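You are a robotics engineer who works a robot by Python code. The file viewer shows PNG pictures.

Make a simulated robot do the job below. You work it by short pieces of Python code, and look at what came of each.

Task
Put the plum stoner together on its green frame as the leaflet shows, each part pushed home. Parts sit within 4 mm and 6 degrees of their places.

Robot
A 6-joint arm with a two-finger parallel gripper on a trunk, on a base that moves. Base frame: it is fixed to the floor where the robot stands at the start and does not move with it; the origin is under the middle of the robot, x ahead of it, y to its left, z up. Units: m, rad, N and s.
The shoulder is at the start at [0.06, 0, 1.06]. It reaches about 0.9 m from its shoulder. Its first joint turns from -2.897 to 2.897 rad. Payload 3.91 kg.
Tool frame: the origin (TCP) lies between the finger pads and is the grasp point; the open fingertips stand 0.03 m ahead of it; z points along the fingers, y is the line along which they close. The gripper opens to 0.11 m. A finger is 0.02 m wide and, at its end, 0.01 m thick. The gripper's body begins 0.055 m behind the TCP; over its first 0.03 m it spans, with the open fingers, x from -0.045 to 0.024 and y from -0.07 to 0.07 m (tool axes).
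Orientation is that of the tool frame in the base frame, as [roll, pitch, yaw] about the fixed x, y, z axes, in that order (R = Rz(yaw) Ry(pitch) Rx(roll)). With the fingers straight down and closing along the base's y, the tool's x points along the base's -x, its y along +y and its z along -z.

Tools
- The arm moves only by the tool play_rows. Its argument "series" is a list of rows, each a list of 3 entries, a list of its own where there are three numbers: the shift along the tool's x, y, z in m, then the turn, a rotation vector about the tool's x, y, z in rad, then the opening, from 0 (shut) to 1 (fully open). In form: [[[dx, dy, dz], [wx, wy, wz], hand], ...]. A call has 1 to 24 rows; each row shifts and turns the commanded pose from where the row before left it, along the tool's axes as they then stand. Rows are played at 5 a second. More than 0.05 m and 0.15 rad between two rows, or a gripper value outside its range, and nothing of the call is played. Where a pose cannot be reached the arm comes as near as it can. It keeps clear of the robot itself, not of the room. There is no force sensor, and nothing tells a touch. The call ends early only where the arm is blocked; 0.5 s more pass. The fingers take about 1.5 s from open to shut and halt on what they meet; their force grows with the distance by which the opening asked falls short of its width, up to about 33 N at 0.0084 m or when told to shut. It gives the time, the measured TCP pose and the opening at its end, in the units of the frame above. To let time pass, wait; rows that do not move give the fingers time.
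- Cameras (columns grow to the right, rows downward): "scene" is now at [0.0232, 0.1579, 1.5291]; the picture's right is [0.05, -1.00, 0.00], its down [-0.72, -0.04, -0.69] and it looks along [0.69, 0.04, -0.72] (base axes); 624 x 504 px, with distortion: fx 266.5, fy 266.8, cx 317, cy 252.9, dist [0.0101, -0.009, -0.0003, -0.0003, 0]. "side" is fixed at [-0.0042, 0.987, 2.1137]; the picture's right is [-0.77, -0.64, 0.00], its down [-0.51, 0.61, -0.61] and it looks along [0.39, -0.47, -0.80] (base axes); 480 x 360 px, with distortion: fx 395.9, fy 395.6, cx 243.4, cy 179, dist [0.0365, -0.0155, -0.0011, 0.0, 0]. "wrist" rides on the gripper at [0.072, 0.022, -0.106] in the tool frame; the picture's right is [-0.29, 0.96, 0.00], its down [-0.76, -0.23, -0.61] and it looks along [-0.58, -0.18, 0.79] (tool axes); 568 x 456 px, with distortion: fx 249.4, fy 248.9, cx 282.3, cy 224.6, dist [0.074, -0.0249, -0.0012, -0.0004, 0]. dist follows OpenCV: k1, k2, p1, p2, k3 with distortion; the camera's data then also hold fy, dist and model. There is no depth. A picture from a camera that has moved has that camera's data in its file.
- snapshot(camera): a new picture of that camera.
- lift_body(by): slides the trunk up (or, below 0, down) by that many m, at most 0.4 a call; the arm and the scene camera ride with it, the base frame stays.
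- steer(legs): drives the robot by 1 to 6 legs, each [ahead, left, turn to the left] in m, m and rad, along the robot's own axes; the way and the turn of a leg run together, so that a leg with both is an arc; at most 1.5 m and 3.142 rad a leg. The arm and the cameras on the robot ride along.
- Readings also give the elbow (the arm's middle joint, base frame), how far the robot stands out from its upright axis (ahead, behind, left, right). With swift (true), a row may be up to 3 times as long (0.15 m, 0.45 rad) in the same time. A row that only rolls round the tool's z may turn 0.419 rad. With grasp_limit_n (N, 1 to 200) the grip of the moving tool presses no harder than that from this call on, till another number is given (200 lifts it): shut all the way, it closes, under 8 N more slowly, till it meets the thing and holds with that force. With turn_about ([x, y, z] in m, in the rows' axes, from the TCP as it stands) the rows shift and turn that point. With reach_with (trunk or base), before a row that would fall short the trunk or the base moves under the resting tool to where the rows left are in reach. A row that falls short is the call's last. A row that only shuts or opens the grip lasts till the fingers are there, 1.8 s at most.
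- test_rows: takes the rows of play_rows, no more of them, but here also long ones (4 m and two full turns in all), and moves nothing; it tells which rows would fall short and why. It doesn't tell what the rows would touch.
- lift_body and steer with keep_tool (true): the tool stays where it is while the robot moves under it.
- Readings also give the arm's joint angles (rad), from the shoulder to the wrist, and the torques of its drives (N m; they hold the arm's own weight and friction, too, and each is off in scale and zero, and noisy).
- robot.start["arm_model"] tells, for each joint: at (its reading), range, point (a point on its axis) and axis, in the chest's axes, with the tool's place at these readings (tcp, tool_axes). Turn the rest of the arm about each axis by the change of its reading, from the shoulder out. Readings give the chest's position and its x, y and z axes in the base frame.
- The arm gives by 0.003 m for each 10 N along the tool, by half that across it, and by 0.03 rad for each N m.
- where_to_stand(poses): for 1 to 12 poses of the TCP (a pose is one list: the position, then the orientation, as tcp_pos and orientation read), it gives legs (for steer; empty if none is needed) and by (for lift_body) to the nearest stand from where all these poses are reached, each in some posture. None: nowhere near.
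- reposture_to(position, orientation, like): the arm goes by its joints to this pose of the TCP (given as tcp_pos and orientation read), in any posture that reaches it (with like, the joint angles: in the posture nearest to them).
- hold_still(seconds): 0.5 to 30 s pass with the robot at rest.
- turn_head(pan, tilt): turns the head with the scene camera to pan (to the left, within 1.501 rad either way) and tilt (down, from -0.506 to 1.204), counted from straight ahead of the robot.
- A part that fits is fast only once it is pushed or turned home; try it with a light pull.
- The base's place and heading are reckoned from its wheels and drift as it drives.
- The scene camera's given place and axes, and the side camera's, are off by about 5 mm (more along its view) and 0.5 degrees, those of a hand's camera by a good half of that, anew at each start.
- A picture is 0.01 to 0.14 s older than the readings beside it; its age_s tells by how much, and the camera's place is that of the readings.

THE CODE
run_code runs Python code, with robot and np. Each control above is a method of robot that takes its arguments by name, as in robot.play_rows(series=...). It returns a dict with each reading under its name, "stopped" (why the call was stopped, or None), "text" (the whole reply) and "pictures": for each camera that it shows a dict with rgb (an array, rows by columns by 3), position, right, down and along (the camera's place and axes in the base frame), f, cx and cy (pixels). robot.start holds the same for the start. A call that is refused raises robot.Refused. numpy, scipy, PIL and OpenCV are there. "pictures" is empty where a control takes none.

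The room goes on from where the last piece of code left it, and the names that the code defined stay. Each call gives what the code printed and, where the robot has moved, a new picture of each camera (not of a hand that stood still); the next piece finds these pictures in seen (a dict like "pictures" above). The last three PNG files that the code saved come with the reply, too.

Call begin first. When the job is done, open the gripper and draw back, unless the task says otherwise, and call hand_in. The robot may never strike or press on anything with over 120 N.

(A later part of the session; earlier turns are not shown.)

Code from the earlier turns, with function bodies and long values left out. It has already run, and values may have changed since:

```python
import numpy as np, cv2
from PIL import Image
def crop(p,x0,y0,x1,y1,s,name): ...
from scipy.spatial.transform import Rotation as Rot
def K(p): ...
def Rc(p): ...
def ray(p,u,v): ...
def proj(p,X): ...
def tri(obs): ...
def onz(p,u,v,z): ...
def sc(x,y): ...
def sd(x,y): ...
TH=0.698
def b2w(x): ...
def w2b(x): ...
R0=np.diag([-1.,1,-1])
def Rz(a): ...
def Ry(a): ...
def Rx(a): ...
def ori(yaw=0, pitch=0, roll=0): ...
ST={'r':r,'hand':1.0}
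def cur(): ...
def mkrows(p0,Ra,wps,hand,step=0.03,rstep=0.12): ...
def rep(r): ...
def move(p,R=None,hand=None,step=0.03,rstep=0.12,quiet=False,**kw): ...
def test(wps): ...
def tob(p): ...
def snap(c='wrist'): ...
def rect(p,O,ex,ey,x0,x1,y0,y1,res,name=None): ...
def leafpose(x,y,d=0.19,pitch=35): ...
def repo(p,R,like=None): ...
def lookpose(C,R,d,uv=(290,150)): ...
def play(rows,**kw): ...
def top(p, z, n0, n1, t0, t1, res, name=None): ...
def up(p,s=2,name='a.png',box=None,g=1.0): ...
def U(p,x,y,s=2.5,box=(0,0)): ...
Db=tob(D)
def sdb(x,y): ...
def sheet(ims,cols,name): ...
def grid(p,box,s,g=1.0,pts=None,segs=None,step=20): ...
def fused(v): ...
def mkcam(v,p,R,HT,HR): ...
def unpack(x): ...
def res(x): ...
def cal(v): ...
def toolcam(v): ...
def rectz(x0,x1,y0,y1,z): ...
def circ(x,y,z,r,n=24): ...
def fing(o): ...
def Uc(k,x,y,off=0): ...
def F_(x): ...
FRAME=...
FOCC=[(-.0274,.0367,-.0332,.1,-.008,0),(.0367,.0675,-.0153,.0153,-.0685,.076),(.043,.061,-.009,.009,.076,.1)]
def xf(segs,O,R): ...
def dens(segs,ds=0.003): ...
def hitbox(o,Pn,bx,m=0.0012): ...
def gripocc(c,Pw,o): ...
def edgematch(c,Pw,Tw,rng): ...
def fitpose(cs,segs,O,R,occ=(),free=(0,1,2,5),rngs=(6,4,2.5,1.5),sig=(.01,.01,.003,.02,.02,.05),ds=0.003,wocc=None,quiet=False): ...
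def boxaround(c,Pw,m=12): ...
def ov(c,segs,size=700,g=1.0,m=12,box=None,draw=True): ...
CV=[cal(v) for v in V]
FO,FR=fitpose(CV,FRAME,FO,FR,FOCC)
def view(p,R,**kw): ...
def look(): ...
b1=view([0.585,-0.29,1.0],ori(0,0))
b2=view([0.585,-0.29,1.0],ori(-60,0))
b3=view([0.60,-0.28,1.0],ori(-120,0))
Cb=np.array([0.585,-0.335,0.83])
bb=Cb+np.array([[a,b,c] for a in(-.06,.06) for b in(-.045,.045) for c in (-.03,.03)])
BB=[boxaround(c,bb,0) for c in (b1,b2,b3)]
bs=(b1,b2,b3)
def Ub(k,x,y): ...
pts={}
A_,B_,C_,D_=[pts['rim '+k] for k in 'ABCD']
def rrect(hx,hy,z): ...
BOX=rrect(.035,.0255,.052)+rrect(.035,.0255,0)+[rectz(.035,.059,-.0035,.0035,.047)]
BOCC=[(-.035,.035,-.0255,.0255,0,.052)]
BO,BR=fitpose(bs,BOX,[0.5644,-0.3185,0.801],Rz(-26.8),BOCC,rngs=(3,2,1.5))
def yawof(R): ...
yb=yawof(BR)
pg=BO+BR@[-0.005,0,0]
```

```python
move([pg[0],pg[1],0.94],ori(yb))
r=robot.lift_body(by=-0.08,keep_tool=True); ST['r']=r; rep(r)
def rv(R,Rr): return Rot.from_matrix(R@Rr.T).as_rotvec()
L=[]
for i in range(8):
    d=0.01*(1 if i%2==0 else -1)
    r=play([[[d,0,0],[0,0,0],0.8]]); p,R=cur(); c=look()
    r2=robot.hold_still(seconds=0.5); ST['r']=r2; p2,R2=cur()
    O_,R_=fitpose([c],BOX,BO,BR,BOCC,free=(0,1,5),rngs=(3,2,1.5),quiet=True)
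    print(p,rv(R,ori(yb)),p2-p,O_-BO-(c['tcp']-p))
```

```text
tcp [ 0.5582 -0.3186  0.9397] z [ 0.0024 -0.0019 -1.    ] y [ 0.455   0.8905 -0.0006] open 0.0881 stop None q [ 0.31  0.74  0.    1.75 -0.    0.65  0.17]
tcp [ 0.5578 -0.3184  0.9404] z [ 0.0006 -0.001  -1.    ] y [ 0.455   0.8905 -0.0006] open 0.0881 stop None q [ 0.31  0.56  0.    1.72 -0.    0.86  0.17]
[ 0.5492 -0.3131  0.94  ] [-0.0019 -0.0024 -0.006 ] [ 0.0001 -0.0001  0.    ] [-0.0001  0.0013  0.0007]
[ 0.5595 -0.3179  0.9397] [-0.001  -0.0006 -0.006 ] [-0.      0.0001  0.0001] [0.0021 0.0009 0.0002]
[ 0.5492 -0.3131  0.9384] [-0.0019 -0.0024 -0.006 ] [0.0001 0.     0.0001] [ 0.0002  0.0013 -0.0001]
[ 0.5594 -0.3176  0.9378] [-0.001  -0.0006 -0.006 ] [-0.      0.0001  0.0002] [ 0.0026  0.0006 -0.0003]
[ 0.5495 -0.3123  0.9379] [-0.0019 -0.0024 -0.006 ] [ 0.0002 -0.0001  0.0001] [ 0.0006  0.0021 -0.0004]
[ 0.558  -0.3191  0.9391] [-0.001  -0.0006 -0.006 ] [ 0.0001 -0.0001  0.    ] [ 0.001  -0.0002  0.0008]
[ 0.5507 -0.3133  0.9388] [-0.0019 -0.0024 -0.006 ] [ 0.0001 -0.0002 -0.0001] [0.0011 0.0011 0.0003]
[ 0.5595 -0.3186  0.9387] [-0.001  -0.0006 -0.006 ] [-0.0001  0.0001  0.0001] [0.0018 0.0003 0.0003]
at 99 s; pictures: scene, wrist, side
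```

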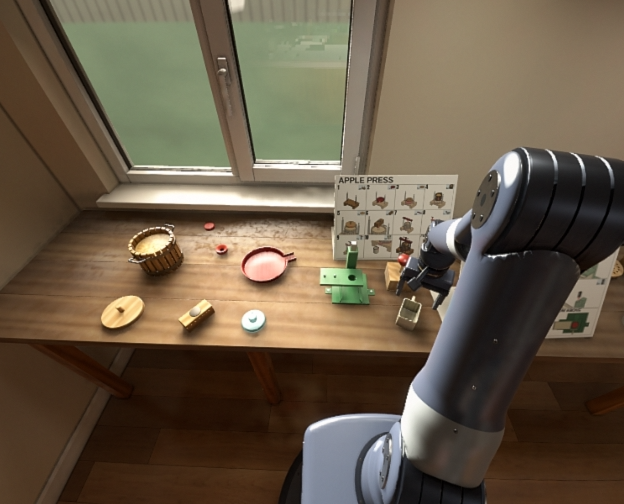

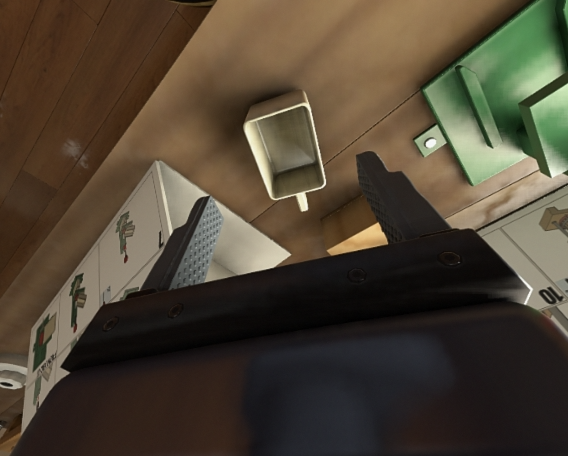

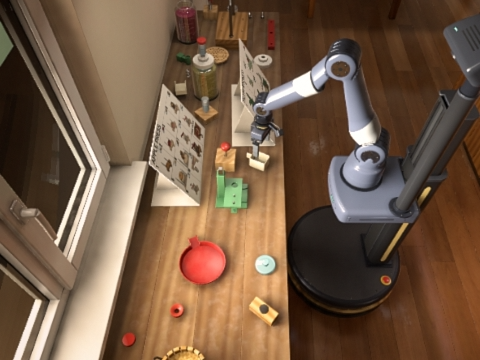

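```python
ST['cmd']=cur()
def sync(): ST['cmd']=cur()
def path(wps,hand=None,step=0.03,rstep=0.12,quiet=False,gain=0.4,**kw):
    p0,Ra=ST['cmd']
    if hand is not None: ST['hand']=hand
    r=play(mkrows(p0,Ra,wps,ST['hand'],step,rstep),**kw)
    p,R=np.array(wps[-1][0],float),wps[-1][1]; pm,Rm=cur(); e=pm-p; er=rv(Rm,R)
    if r.get('bad'): sync()
    else: ST['cmd']=(p+gain*e,Rot.from_rotvec(gain*er).as_matrix()@R)
    if not quiet: print('tcp',pm,'err mm',np.round(e*1000,1),'mrad',np.round(er*1000),'open',r['opening'],'q',np.round(r['joint angles'],2),'tq',np.round(r['joint torques'],1))
    return r
def move(p,R=None,**kw):
    return path([(p,ST['cmd'][1] if R is None else R)],**kw)
def grip(h,**kw):
    ST['hand']=h; r=play([[[0,0,0],[0,0,0],h]],**kw); r=play([[[0,0,0],[0,0,0],h]]*2); print('opening',r['opening']); return r
def test(wps):
    p0,Ra=ST['cmd']; r=robot.test_rows(series=mkrows(p0,Ra,wps,ST['hand'],0.3,0.8)); print(r['text']); return r
def steer(legs,**kw):
    r=robot.steer(legs=legs,**kw); ST['r']=r; sync(); x,y,h=r['robot x, y, heading']; print('robot n,t',w2b([x,y,0])[:2],'hd',h-TH,'stop',r['stopped'],'tcp',cur()[0]); return r
def lift(by,**kw):
    r=robot.lift_body(by=by,**kw); ST['r']=r; sync(); print('chest',w2b(r['chest position']),'stop',r['stopped'],'tcp',cur()[0]); return r
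move([pg[0],pg[1]+0.0005,0.90],ori(yb),step=0.02)
move([pg[0],pg[1]+0.0005,0.855],ori(yb),step=0.012)
grip(0,grasp_limit_n=20)
move([pg[0],pg[1],0.93],ori(yb),step=0.015)
```

```text
tcp [ 0.5581 -0.3145  0.9024] err mm [-1.   1.9  2.4] mrad [6. 0. 2.] open 0.0881 q [0.3  0.65 0.   1.74 0.01 0.76 0.16] tq [ -0.2 -20.5  -0.3  -5.5   0.1  -0.   -0. ]
tcp [ 0.5589 -0.3156  0.8541] err mm [-0.2  0.9 -0.9] mrad [-3.  3.  2.] open 0.0881 q [ 0.3   0.76  0.    1.74 -0.    0.64  0.17] tq [  0.4 -22.8  -0.   -3.9   0.   -0.   -0.1]
opening 0.0515
tcp [ 0.558  -0.3164  0.9305] err mm [-1.2  0.6  0.5] mrad [-5.  2.  2.] open 0.0515 q [ 0.3   0.58  0.    1.72 -0.    0.84  0.17] tq [  0.4 -19.2   0.2  -6.1   0.    0.1  -0.1]
at 105 s; pictures: scene, wrist, side
```

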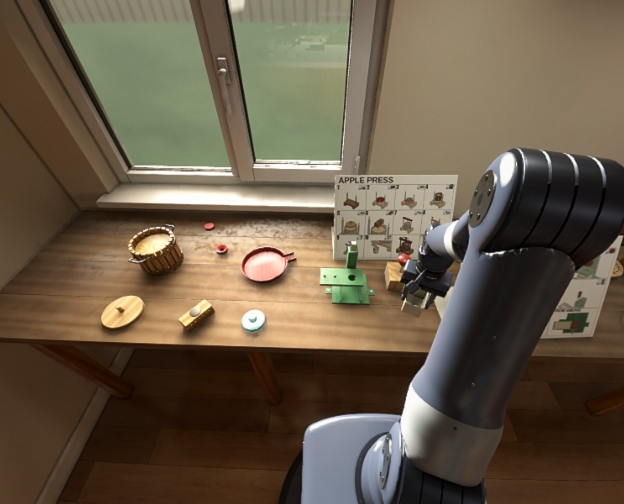

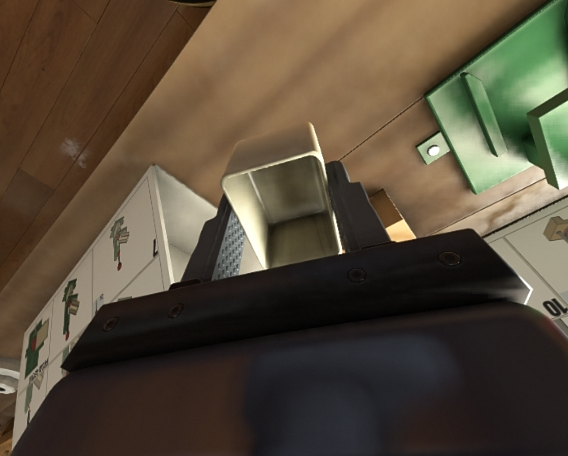

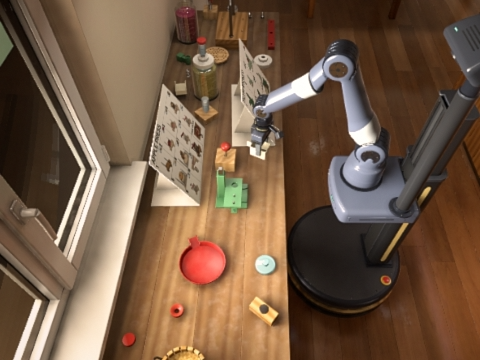

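```python
move([0.548,-0.17,0.94],ori(yb))
move([0.548,-0.17,0.94],ori(-140))
move([0.548,-0.17,0.865],step=0.02)
move([0.548,-0.17,0.8545],step=0.005,gain=0)
grip(0.75)
move([0.548,-0.17,0.96],step=0.02)
b1=look()
b2=view([0.54,-0.18,0.96],ori(-50))
b3=view([0.52,-0.19,0.95],ori(40))
BOX=rrect(.035,.0258,.052)+rrect(.035,.0258,0)+[rectz(.035,.059,-.0035,.0035,.047)]
BR=ori(-140)@R0; BO=np.array([0.548,-0.17,0.80])+BR@[.005,0,0]
BO,BR=fitpose([b1,b2,b3],BOX,BO,BR,BOCC,rngs=(5,3,2,1.5))
sheet([ov(c,xf(BOX,BO,BR),500) for c in (b1,b2,b3)],3,'a.png')
```

```text
tcp [ 0.5474 -0.1706  0.9413] err mm [-0.6 -0.6  1.3] mrad [ 2. -6.  1.] open 0.0515 q [-0.07  0.5   0.    1.81  0.    0.82  0.53] tq [  0.3 -17.8  -0.1  -5.7   0.1  -0.1  -0.1]
tcp [ 0.5491 -0.1704  0.9403] err mm [ 1.1 -0.4  0.3] mrad [ 3. -1.  1.] open 0.0515 q [-0.06  0.51  0.    1.81  0.    0.82  2.5 ] tq [ -0.1 -17.2  -0.2  -5.8   0.    0.   -0.1]
tcp [ 0.549  -0.1707  0.8644] err mm [ 1.  -0.7 -0.6] mrad [ 1. -2.  2.] open 0.0515 q [-0.06  0.69  0.    1.84  0.    0.61  2.5 ] tq [  0.2 -20.7  -0.1  -4.    0.   -0.1  -0.1]
tcp [ 0.5481 -0.17    0.8551] err mm [ 0.1 -0.   0.6] mrad [ 1. -1.  1.] open 0.0515 q [-0.06  0.71  0.    1.84  0.    0.59  2.5 ] tq [  0.7 -21.1  -0.1  -3.5   0.1  -0.1  -0.1]
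opening 0.0822
tcp [ 0.5478 -0.1693  0.9604] err mm [-0.2  0.7  0.4] mrad [-0.  1.  1.] open 0.0822 q [-0.07  0.46  0.    1.79  0.    0.89  2.51] tq [  0.  -16.7  -0.3  -6.    0.1  -0.1  -0. ]
tcp [ 0.5411 -0.1804  0.9612] err mm [ 1.1 -0.4  1.2] mrad [ 0. -0. -2.] open 0.0822 q [-0.04  0.44  0.    1.82  0.    0.88  0.91] tq [  0.4 -17.1  -0.3  -5.8   0.    0.1  -0.1]
tcp [ 0.5189 -0.1901  0.9505] err mm [-1.1 -0.1  0.5] mrad [4. 2. 1.] open 0.0822 q [-0.01  0.42  0.    1.9   0.    0.83 -0.69] tq [  0.1 -16.2  -0.3  -5.1   0.1  -0.   -0.1]
fit [ 0.543  -0.1743  0.8003] rot [   0.      0.   -140.18] n 292 med 0.29
at 122 s; pictures: scene, wrist, side, a.png
```

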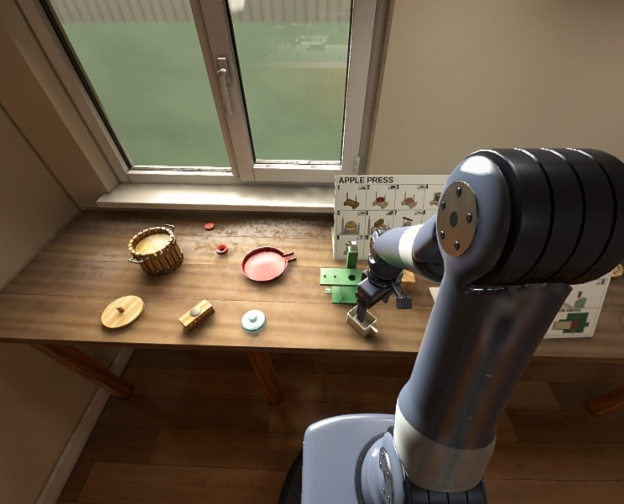

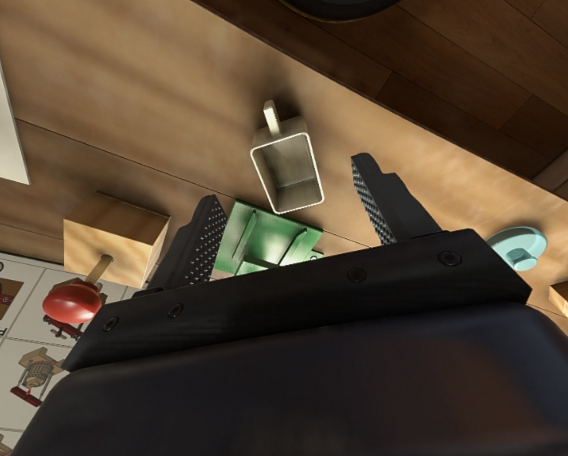

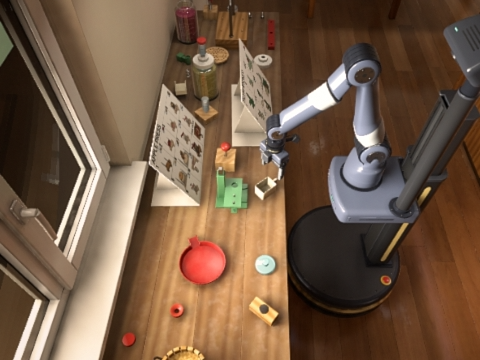

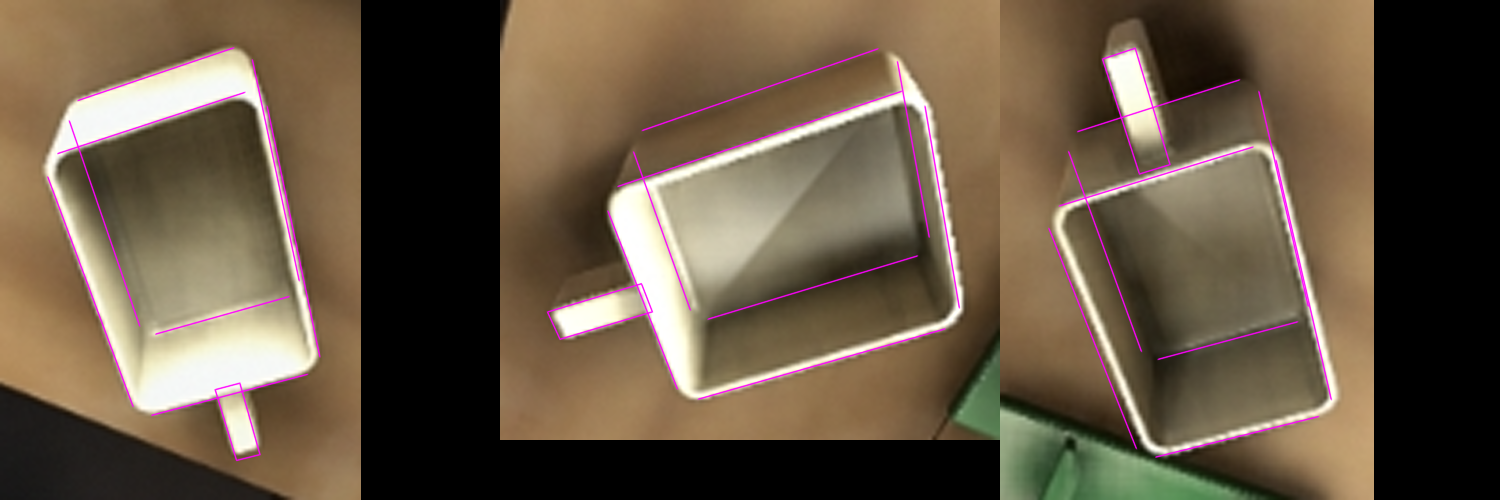

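```python
ph=BO+BR@[0.049,0,0]; yh=yawof(BR)+180
move([ph[0],ph[1],0.90],ori(yh),hand=0.35)
move([ph[0],ph[1],0.848],ori(yh),step=0.012)
grip(0,grasp_limit_n=200)
move([ph[0],ph[1],0.87],step=0.008)
h1=look()
def held(c,segs,Ot,Rt,occ=(),**kw):
    t=toolcam(c); t['open']=c['open']; return fitpose([t],segs,Ot,Rt,occ,**kw)
Rg=ori(yh); BOt=Rg.T@(BO-[ph[0],ph[1],0.848]); BRt=Rg.T@BR
print(BOt)
t=toolcam(h1); Image.fromarray(ov(t,xf(BOX,BOt,BRt),800,1.3)).save('a.png')
```

```text
tcp [ 0.5039 -0.2062  0.8998] err mm [-1.4 -0.5 -0.2] mrad [-5.  0. -2.] open 0.0582 q [ 0.03  0.52  0.    1.98 -0.01  0.64 -0.71] tq [  0.1 -17.1  -0.1  -4.5   0.    0.1  -0. ]
tcp [ 0.5034 -0.2051  0.8491] err mm [-1.9  0.6  1.1] mrad [ 0.  4. -1.] open 0.0386 q [ 0.03  0.68  0.    1.98  0.    0.49 -0.72] tq [  0.2 -19.1   0.1  -3.    0.1  -0.   -0.1]
opening 0.0073
tcp [ 0.5057 -0.2053  0.8699] err mm [ 0.4  0.4 -0.1] mrad [-1. -3.  0.] open 0.0073 q [ 0.03  0.61  0.    1.98  0.    0.55 -0.72] tq [  0.2 -17.4  -0.1  -4.1  -0.   -0.   -0.1]
[-0.049   0.      0.0477]
at 127 s; pictures: scene, wrist, side, a.png
```

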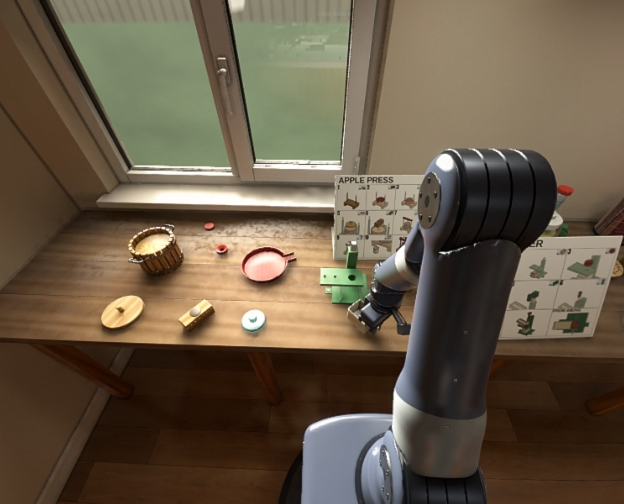

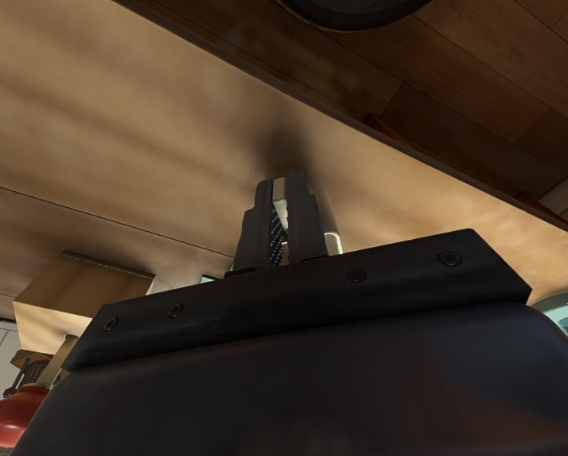

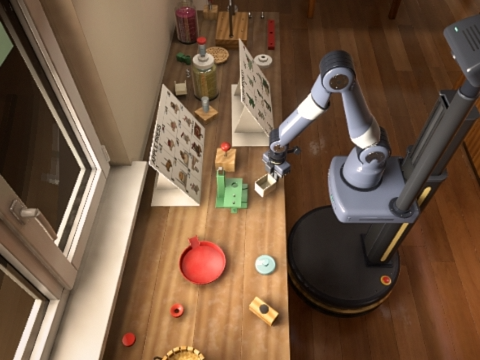

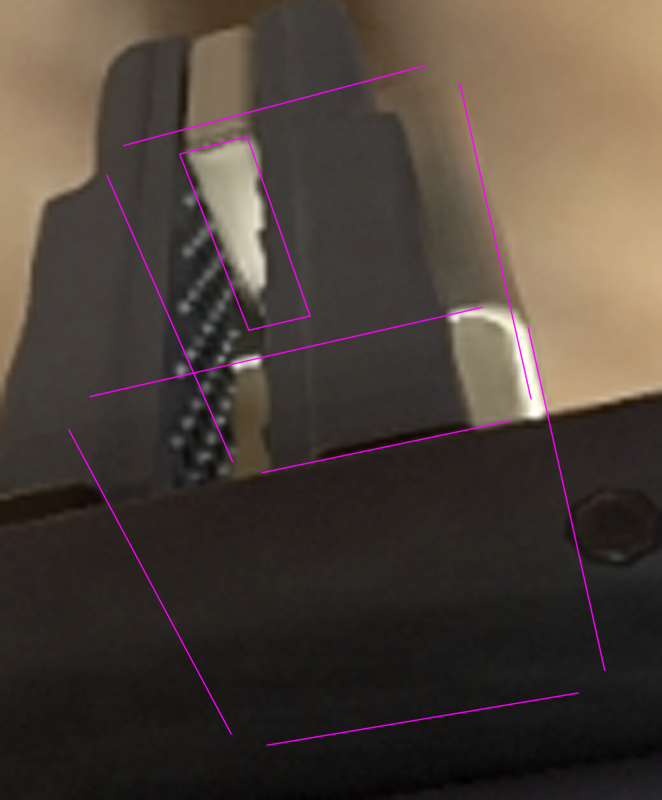

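```python
_=fitpose([b1,b2,b3],FRAME,FO,FR,FOCC)
yF=yawof(FR)
def Fw(x,y,z): return FO+FR@np.array([x,y,z])
zt=-0.0685+0.0477+0.002
move(Fw(-0.155,0,zt+0.012),ori(yF),step=0.015)
move(Fw(-0.145,0,zt),ori(yF),step=0.01)
move(Fw(-0.13,0,zt),ori(yF),step=0.006)
r=robot.turn_head(pan=0.0,tilt=1.0)
s1=snap('scene'); d1=snap('side')
sheet([ov(s1,xf(FRAME,FO,FR),700,m=40,draw=False),ov(d1,xf(FRAME,FO,FR),700,m=30,draw=False)],2,'a.png')
```

```text
fit [ 0.6641 -0.1531  0.8777] rot [ 0.    0.   -1.86] n 279 med 0.25
tcp [ 0.5119 -0.1484  0.8688] err mm [ 2.1  0.1 -0.2] mrad [ 4. -2. -0.] open 0.0073 q [-0.13  0.63  0.    1.96  0.01  0.56  0.16] tq [  0.6 -19.    0.   -3.4   0.2  -0.1  -0.1]
tcp [ 0.5211 -0.1501  0.8564] err mm [ 1.4 -1.3 -0.6] mrad [ 4. -2.  2.] open 0.0073 q [-0.13  0.67  0.    1.92  0.01  0.54  0.15] tq [  0.2 -19.7   0.   -3.3   0.1  -0.1  -0.1]
tcp [ 0.5343 -0.149   0.8578] err mm [-0.5  0.3  0.8] mrad [-3.  3. -3.] open 0.0073 q [-0.13  0.69  0.    1.88 -0.    0.57  0.17] tq [  0.3 -20.8  -0.   -4.    0.1   0.   -0.1]
at 131 s; pictures: scene, wrist, side, a.png
```

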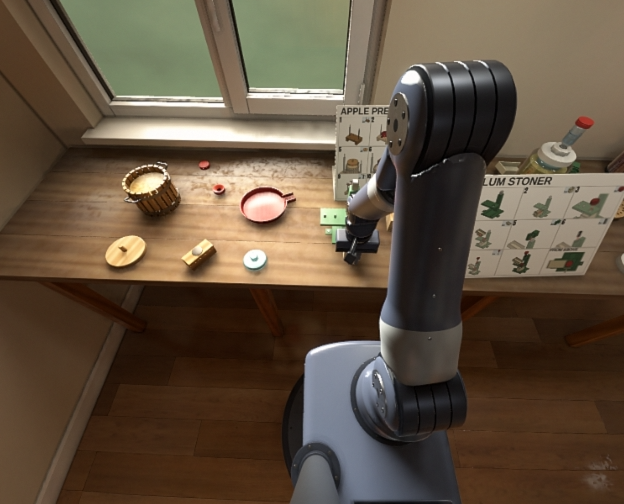

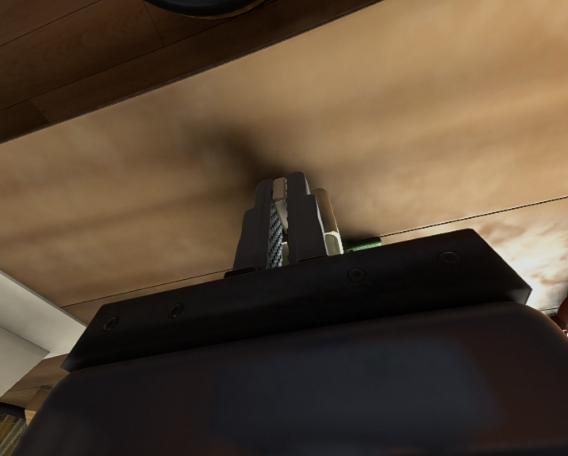

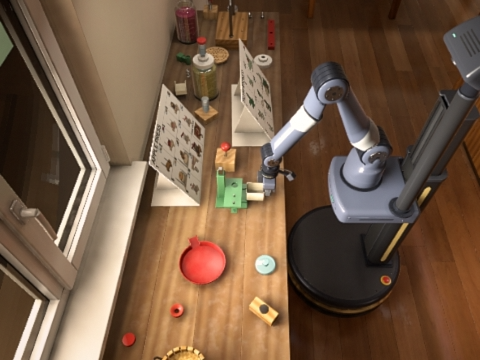

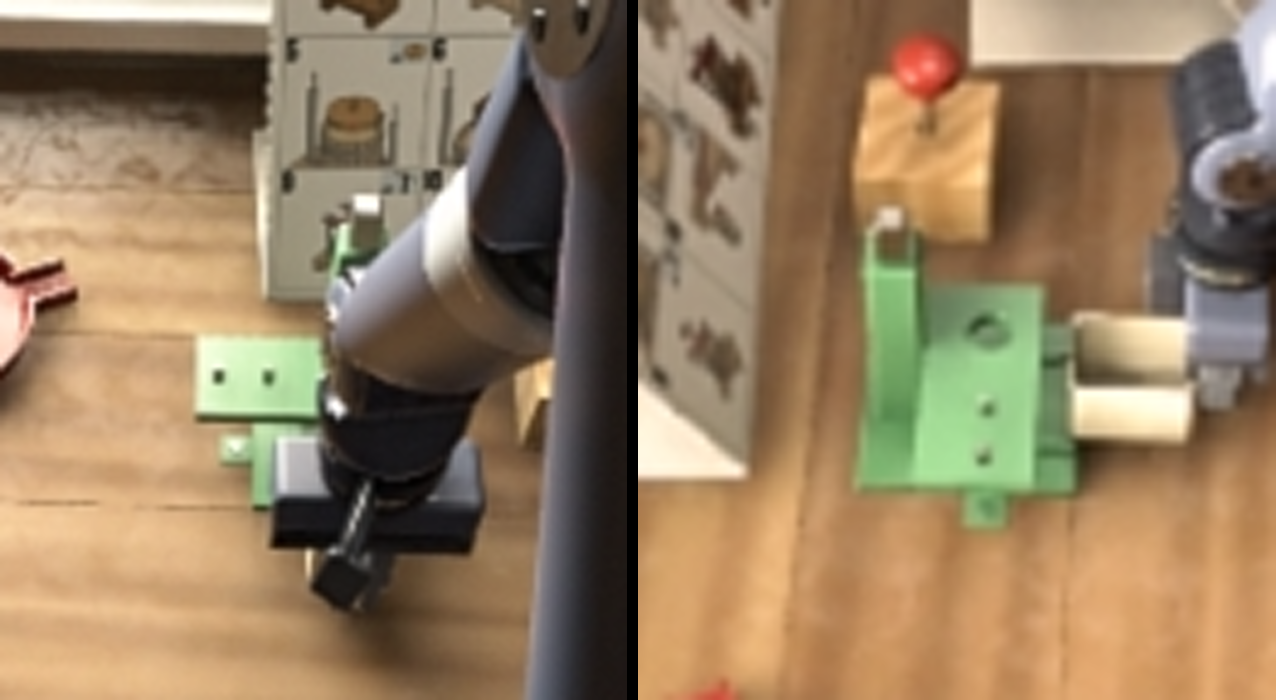

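```python
for x in (-0.11,-0.09,-0.07,-0.055):
    r=move(Fw(x,0,zt),ori(yF),step=0.005,gain=0.15)
    if r.get('bad') or np.linalg.norm(cur()[0]-Fw(x,0,zt))>0.004: break
d1=snap('side'); Image.fromarray(ov(d1,xf(FRAME,FO,FR),700,m=30,draw=False)).save('a.png')
```

```text
tcp [ 0.5529 -0.149   0.8569] err mm [-1.8  0.9 -0.1] mrad [-3.  3. -3.] open 0.0073 q [-0.12  0.72  0.    1.81 -0.    0.61  0.16] tq [  0.5 -20.6   0.   -4.    0.1   0.   -0.1]
tcp [ 0.5752 -0.1499  0.8565] err mm [ 0.5  0.7 -0.5] mrad [-3.  3. -3.] open 0.0073 q [-0.11  0.75  0.    1.74 -0.    0.65  0.15] tq [ -0.3 -22.   -0.   -4.1   0.   -0.   -0. ]
tcp [ 0.5949 -0.1517  0.8566] err mm [ 0.2 -0.5 -0.4] mrad [-4.  2. -3.] open 0.0073 q [-0.1   0.78  0.    1.67 -0.    0.69  0.14] tq [  0.5 -22.8  -0.3  -4.4   0.   -0.1  -0.1]
tcp [ 0.6104 -0.1505  0.8571] err mm [0.7 1.2 0.1] mrad [ 1. -1.  2.] open 0.0073 q [-0.1   0.81  0.    1.62  0.    0.71  0.13] tq [ -0.1 -23.6   0.   -4.8  -0.   -0.   -0.1]
at 136 s; pictures: scene, wrist, side, a.png
```

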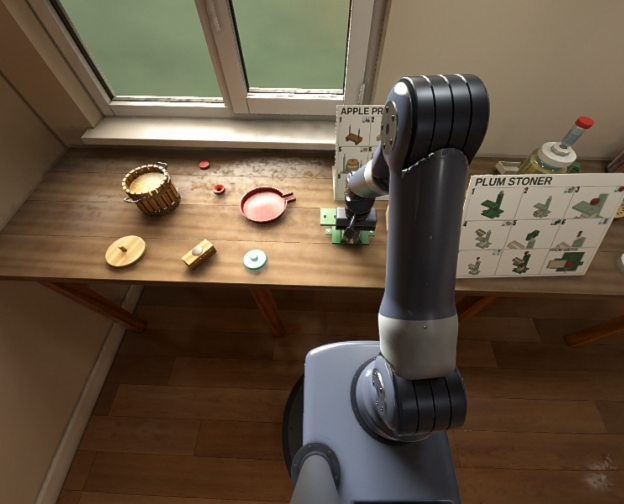

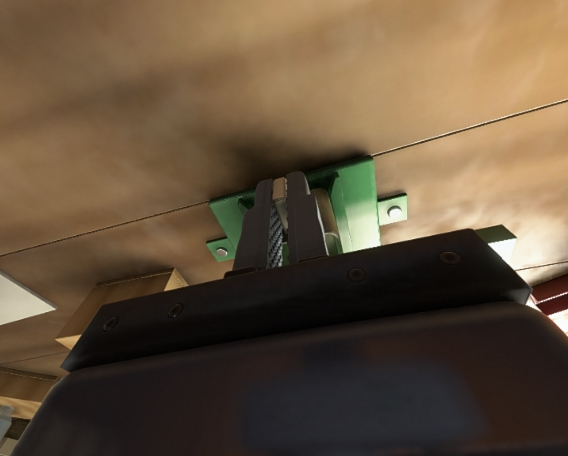

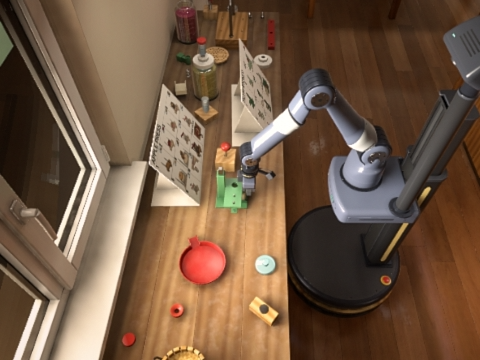

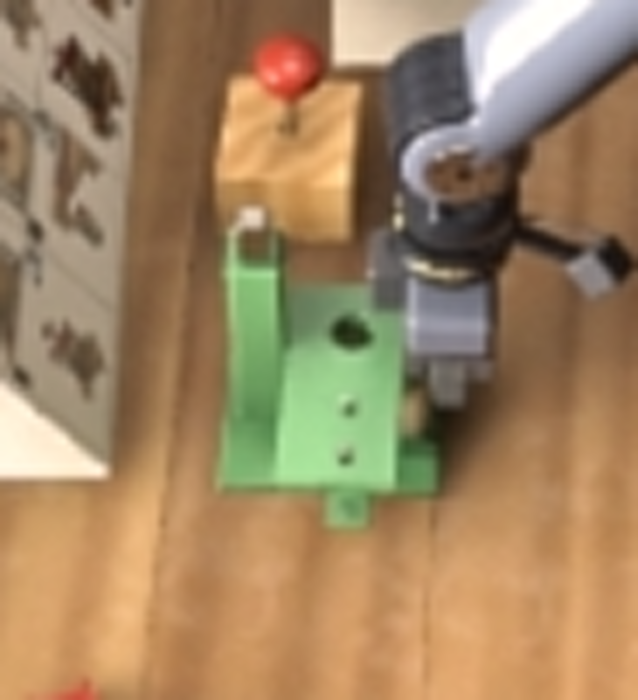

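```python
zt2=zt-0.0015
for x in (-0.053,-0.051,-0.049,-0.047,-0.045,-0.043,-0.041):
    r=move(Fw(x,0,zt2),ori(yF),step=0.002,gain=0); print('   x',x,'at',FR.T@(cur()[0]-FO),'F~',r['joint torques'][5]/0.22)
    if r.get('bad') or abs(r['joint torques'][5])>3.5: break
```

```text
tcp [ 0.6114 -0.1516  0.856 ] err mm [-0.2  0.1  0.5] mrad [ 1. -1.  2.] open 0.0073 q [-0.1   0.81  0.    1.61  0.    0.72  0.13] tq [  0.5 -23.6  -0.1  -4.7   0.    0.   -0. ]
   x -0.053 at [-0.0533  0.0001 -0.0198] F~ 0.0
tcp [ 0.6124 -0.1501  0.8559] err mm [-1.3  1.8  0.4] mrad [-1. -1.  2.] open 0.0073 q [-0.1   0.81  0.    1.61  0.    0.72  0.13] tq [  0.6 -22.3  -0.2  -5.    0.1  -0.1  -0.1]
   x -0.051 at [-0.0524  0.0017 -0.0199] F~ -0.36363636363636365
tcp [ 0.6153 -0.1497  0.8554] err mm [-0.4  2.1 -0.1] mrad [-1. -1.  2.] open 0.0073 q [-0.1   0.82  0.    1.6   0.    0.72  0.13] tq [ -0.1 -22.6  -0.2  -4.5   0.   -0.2  -0.1]
   x -0.049 at [-0.0495  0.0021 -0.0204] F~ -1.0
tcp [ 0.6154 -0.1499  0.8554] err mm [-2.3  2.1 -0.1] mrad [-1. -1.  4.] open 0.0073 q [-0.1   0.82  0.    1.6   0.    0.73  0.13] tq [  1.2 -22.8  -0.1  -6.4  -0.   -0.6  -0. ]
   x -0.047 at [-0.0493  0.002  -0.0204] F~ -2.8181818181818183
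tcp [ 0.6154 -0.15    0.8555] err mm [-4.3  2.  -0. ] mrad [1. 3. 5.] open 0.0073 q [-0.1   0.82  0.    1.59  0.    0.73  0.13] tq [  1.3 -23.4   0.   -8.8  -0.1  -1.4  -0. ]
   x -0.045 at [-0.0493  0.0019 -0.0203] F~ -6.454545454545454
tcp [ 0.6155 -0.1501  0.8556] err mm [-6.2  2.   0.1] mrad [1. 5. 5.] open 0.0073 q [-0.1   0.82  0.    1.59  0.    0.73  0.12] tq [  1.4 -24.9   0.  -11.9  -0.3  -2.6  -0. ]
   x -0.043 at [-0.0493  0.0018 -0.0202] F~ -11.954545454545453
tcp [ 0.6156 -0.1501  0.8557] err mm [-8.1  2.   0.2] mrad [1. 5. 4.] open 0.0073 q [-0.1   0.82  0.    1.59  0.    0.73  0.12] tq [  1.8 -25.7  -0.3 -13.   -0.3  -3.1  -0. ]
   x -0.041 at [-0.0492  0.0017 -0.0201] F~ -14.045454545454545
at 140 s; pictures: scene, wrist, side
```

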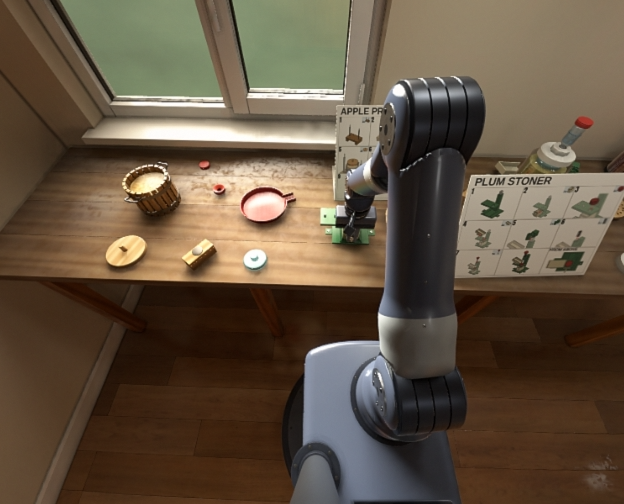

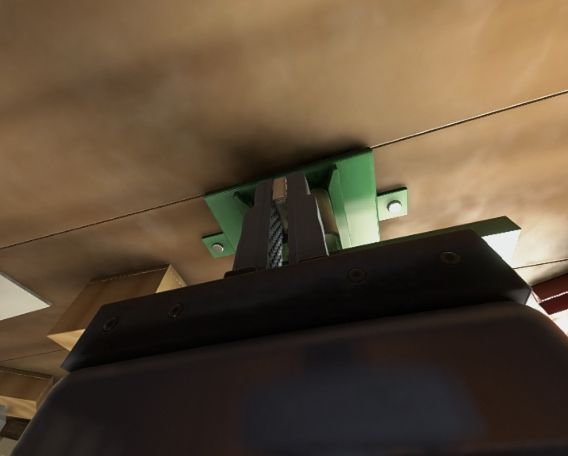

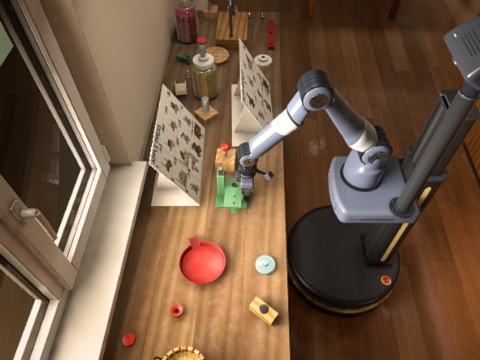

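```python
for x in (-0.047,-0.049,-0.051,-0.053):
    r=move(Fw(x,0,zt2),ori(yF),step=0.002,gain=0,quiet=True); print('   x',x,'at',FR.T@(cur()[0]-FO),'F~',r['joint torques'][5]/0.22,r['joint torques'])
    if r['joint torques'][5]>0.8: break
```

```text
x -0.047 at [-0.0494  0.0014 -0.0204] F~ -3.5 [0.62, -24.18, 0.03, -6.25, -0.15, -0.77, -0.05]
   x -0.049 at [-0.0493  0.0001 -0.0193] F~ 0.0 [0.72, -23.51, -0.22, -4.27, -0.05, 0.0, -0.02]
   x -0.051 at [-0.0509  0.001  -0.0197] F~ 0.5 [0.13, -22.92, -0.16, -3.86, 0.15, 0.11, -0.1]
   x -0.053 at [-0.0541  0.0013 -0.0199] F~ -0.5454545454545454 [0.13, -24.44, -0.18, -4.95, -0.03, -0.12, -0.03]
at 143 s; pictures: scene, wrist, side
```

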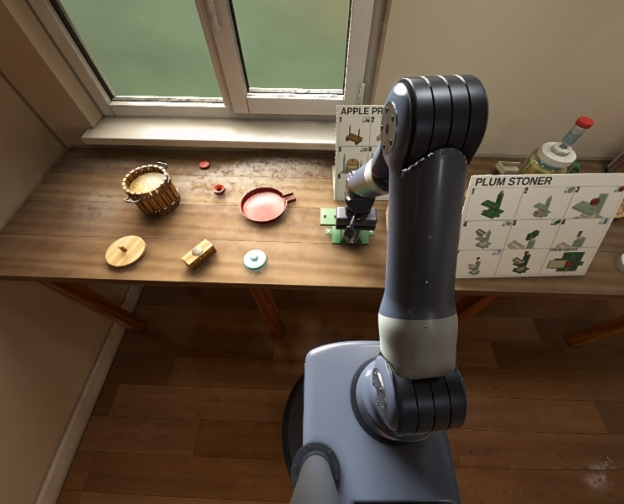

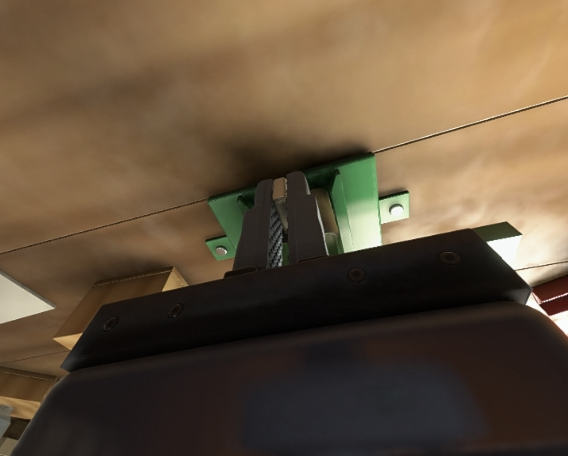

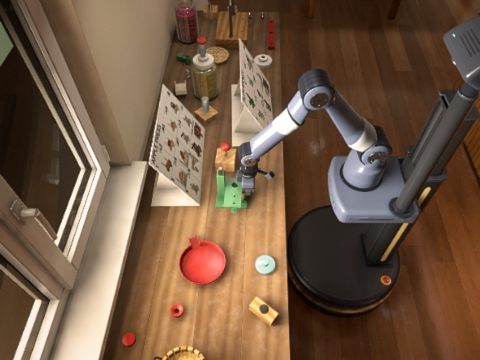

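```python
def frep(tag=''):
    r=ST['r']; print(tag,'cmd',np.round(FR.T@(ST['cmd'][0]-FO)*1000,1),'at',np.round(FR.T@(cur()[0]-FO)*1000,1),'tq',r['joint torques'],'open',r['opening'])
for dz in (0.001,0.002,0.003):
    move(Fw(-0.053,0,zt2-dz),ori(yF),step=0.002,gain=0,quiet=True); frep()
zt3=zt2-0.001
for x in (-0.053,-0.048,-0.043,-0.039,-0.036,-0.049,-0.052,-0.054):
    r=move(Fw(x,0,zt3),ori(yF),step=0.002,gain=0,quiet=True); frep()
    if r.get('bad') or r['joint torques'][5]>0.8: break
```

```text
cmd [-53.    0.  -21.3] at [-54.4   1.  -20.3] tq [0.2, -20.65, -0.04, -3.94, -0.12, -0.1, -0.01] open 0.0073
 cmd [-53.    0.  -22.3] at [-54.1   1.2 -20.3] tq [0.0, -19.32, 0.16, -4.08, 0.15, -0.51, -0.09] open 0.0073
 cmd [-53.    0.  -23.3] at [-53.9   1.2 -20.4] tq [0.96, -17.51, -0.17, -4.35, -0.11, -0.47, -0.11] open 0.0073
 cmd [-53.    0.  -21.3] at [-53.7   1.3 -20.3] tq [-0.07, -22.33, -0.24, -4.03, 0.08, 0.04, -0.1] open 0.0073
 cmd [-48.    0.  -21.3] at [-49.2   0.5 -20.6] tq [0.99, -21.83, 0.05, -4.29, 0.06, -0.21, -0.1] open 0.0073
 cmd [-43.   -0.  -21.3] at [-49.    0.3 -20.5] tq [1.48, -23.0, -0.1, -9.93, -0.2, -2.2, -0.08] open 0.0073
 cmd [-39.    0.  -21.3] at [-48.9   0.3 -20.4] tq [1.63, -24.58, -0.15, -13.45, -0.37, -3.5, 0.03] open 0.0073
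 cmd [-36.   -0.  -21.3] at [-49.   -0.2 -19.3] tq [2.42, -28.33, 0.21, -18.17, -0.4, -5.26, -0.06] open 0.0073
 cmd [-49.   -0.  -21.3] at [-49.6  -0.2 -19.7] tq [0.68, -22.02, -0.07, -4.51, -0.13, -0.29, -0.01] open 0.007
 cmd [-52.   -0.  -21.3] at [-52.5   0.6 -20.7] tq [0.38, -22.18, -0.01, -3.98, 0.22, 0.09, -0.1] open 0.007
 cmd [-54.   -0.  -21.3] at [-54.    2.4 -21.7] tq [0.5, -21.17, -0.27, -2.76, 0.09, 0.27, -0.06] open 0.007
at 152 s; pictures: scene, wrist, side
```

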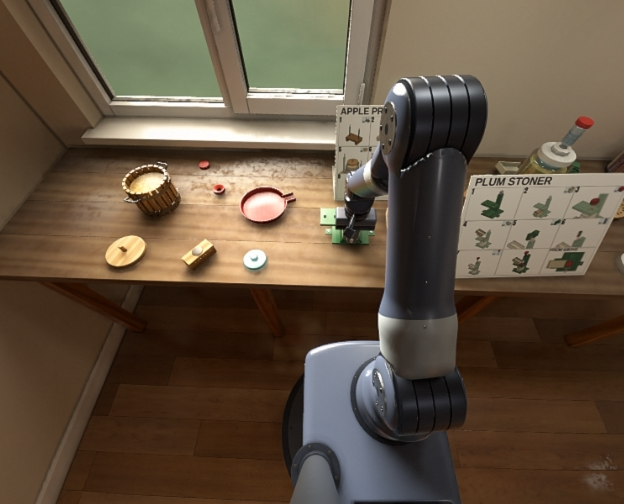

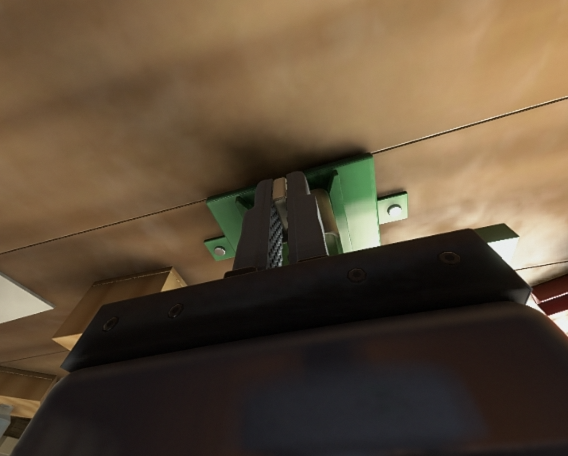

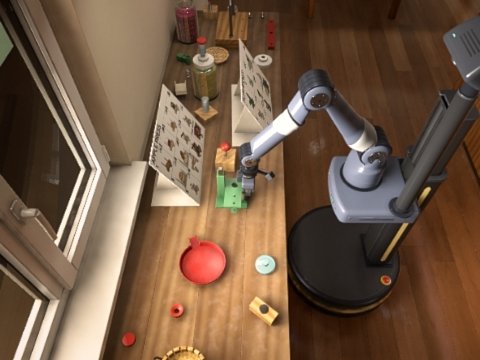

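```python
move(Fw(-0.045,0,zt2),ori(yF),step=0.002,gain=0,quiet=True); frep()
move(Fw(-0.0475,0,zt2),ori(yF),step=0.002,gain=0,quiet=True); frep()
grip(0.25)
move(Fw(-0.085,0,zt2+0.005),step=0.01)
move(Fw(-0.085,0,0.06),hand=1.0)
b1=look()
b2=view(Fw(-0.07,0,0.07),ori(50))
b3=view(Fw(-0.07,0,0.07),ori(-50))
FO2,FR2=fitpose([b1,b2,b3],FRAME,FO,FR,FOCC)
def wocc(c,Pw):
    h=np.zeros(len(Pw),bool)
    for bx in FOCC: h|=hitbox((c['position']-FO)@FR,(Pw-FO)@FR,bx)
    return h
BO,BR=fitpose([b1,b2,b3],BOX,Fw(0,0,-0.0685),FR@Rz(180),BOCC,rngs=(4,3,2,1.5),wocc=wocc)
print('box in frame',FR2.T@(BO-FO2),yawof(FR2.T@BR))
sheet([ov(c,xf(BOX,BO,BR)+xf(FRAME[:2],FO2,FR2),520) for c in (b1,b2,b3)],3,'a.png')
```

```text
cmd [-45.   -0.  -20.3] at [-48.9   0.9 -20. ] tq [1.36, -23.65, -0.39, -7.88, -0.05, -1.45, -0.07] open 0.007
 cmd [-47.5  -0.  -20.3] at [-48.8   0.9 -20. ] tq [-0.09, -25.73, -0.11, -5.7, 0.02, -0.6, -0.06] open 0.007
opening 0.0274
tcp [ 0.5787 -0.1507  0.8601] err mm [-1.   0.1 -0.4] mrad [ 2. -2. -1.] open 0.0274 q [-0.1   0.75  0.    1.73  0.    0.66  0.14] tq [  0.2 -22.7   0.   -4.4   0.1  -0.   -0. ]
tcp [ 0.5795 -0.1502  0.9354] err mm [-0.3  0.5 -0.4] mrad [-1. -1.  1.] open 0.1005 q [-0.11  0.58  0.    1.7  -0.    0.86  0.14] tq [ -0.1 -20.   -0.1  -5.9   0.   -0.   -0. ]
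tcp [ 0.5936 -0.1511  0.9463] err mm [-1.1  0.1  0.5] mrad [ 4.  1. -2.] open 0.1098 q [-0.1   0.59  0.    1.64  0.01  0.91 -0.77] tq [ -0.2 -19.1  -0.2  -5.8   0.   -0.1  -0. ]
tcp [ 0.5965 -0.152   0.9472] err mm [ 1.8 -0.8  1.4] mrad [4. 5. 1.] open 0.1098 q [-0.1   0.59  0.    1.63  0.    0.92  0.97] tq [  0.6 -20.3  -0.1  -6.2   0.2  -0.   -0.1]
fit [ 0.6647 -0.1529  0.8756] rot [ 0.    0.   -1.79] n 496 med 0.33
fit [ 0.6672 -0.1527  0.8049] rot [  0.     0.   178.07] n 174 med 0.27
box in frame [ 0.0025  0.0003 -0.0707] 179.85703734371359
at 162 s; pictures: scene, wrist, side, a.png
```

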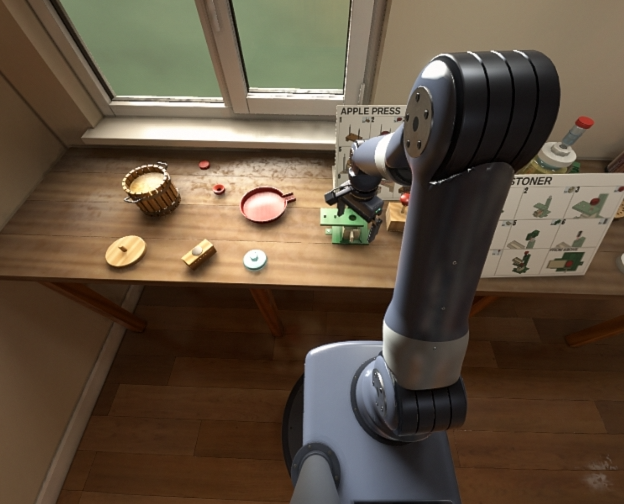

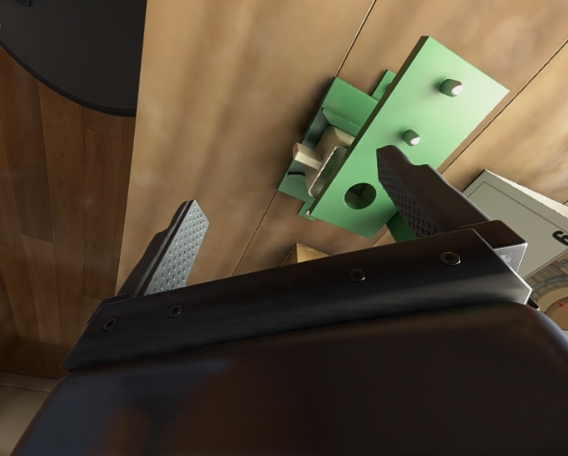

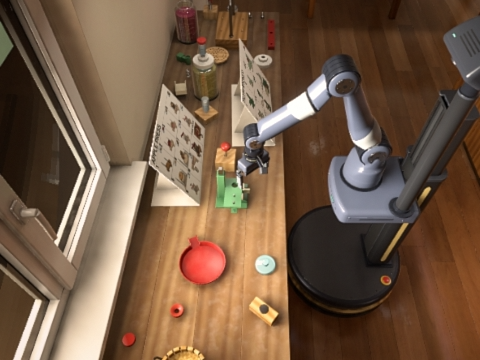

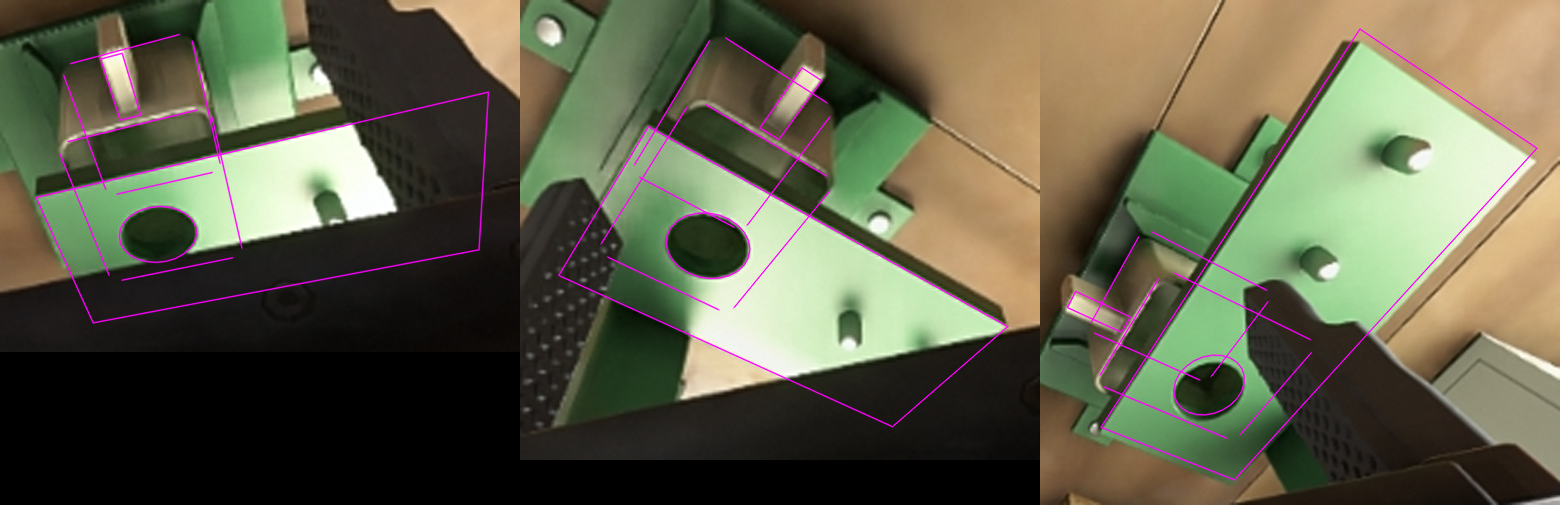

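```python
def look():
    r=robot.hold_still(seconds=0.5); ST['r']=r
    r=robot.snapshot(camera='wrist'); w=tob(r['pictures']['wrist']); w['tcp'],w['R']=cur(); w['open']=ST['r']['opening']; return cal(w)
move([0.56,-0.15,1.10],ori(0))
s1=snap('scene')
print('cup',tri([(s1,219,188),(Db,177,310)]),'cap',tri([(s1,204,164),(Db,128.5,339)]))
for n,u,v in [('leg1',276,334),('leg2',138,330),('leg4',572,343)]: print(n,onz(s1,u,v,0.0))
print('edge',onz(s1,100,281,0.80),onz(s1,350,288,0.80),onz(s1,600,295,0.80))
print('shelf',tri([(s1,340,342),(tob(seen['side']),329,185)]))
up(s1,2,'a.png',None,1.4)
```

```text
tcp [ 0.5601 -0.1492  1.102 ] err mm [0.1 0.8 2. ] mrad [1. 1. 4.] open 0.1098 q [-0.12  0.28  0.    1.54  0.    1.31  0.12] tq [ -0.2 -15.8  -0.1  -7.3   0.   -0.1  -0.1]
cup (array([0.8449, 0.315 , 0.8268]), [[0.3, -0.3], [0.3, 0.4]]) cap (array([0.9867, 0.4035, 0.8194]), [[0.6, -0.6], [0.7, 0.9]])
leg1 [0.5505 0.1901 0.    ]
leg2 [ 0.5709  0.9758 -0.    ]
leg4 [ 0.5065 -1.4591  0.    ]
edge [0.4803 0.605  0.8   ] [ 0.4603 -0.1386  0.8   ] [ 0.4405 -0.8633  0.8   ]
shelf (array([ 0.293 , -0.1063,  0.9179]), [[5.8, -8.2], [4.7, 3.7]])
at 164 s; pictures: scene, wrist, side, a.png
```

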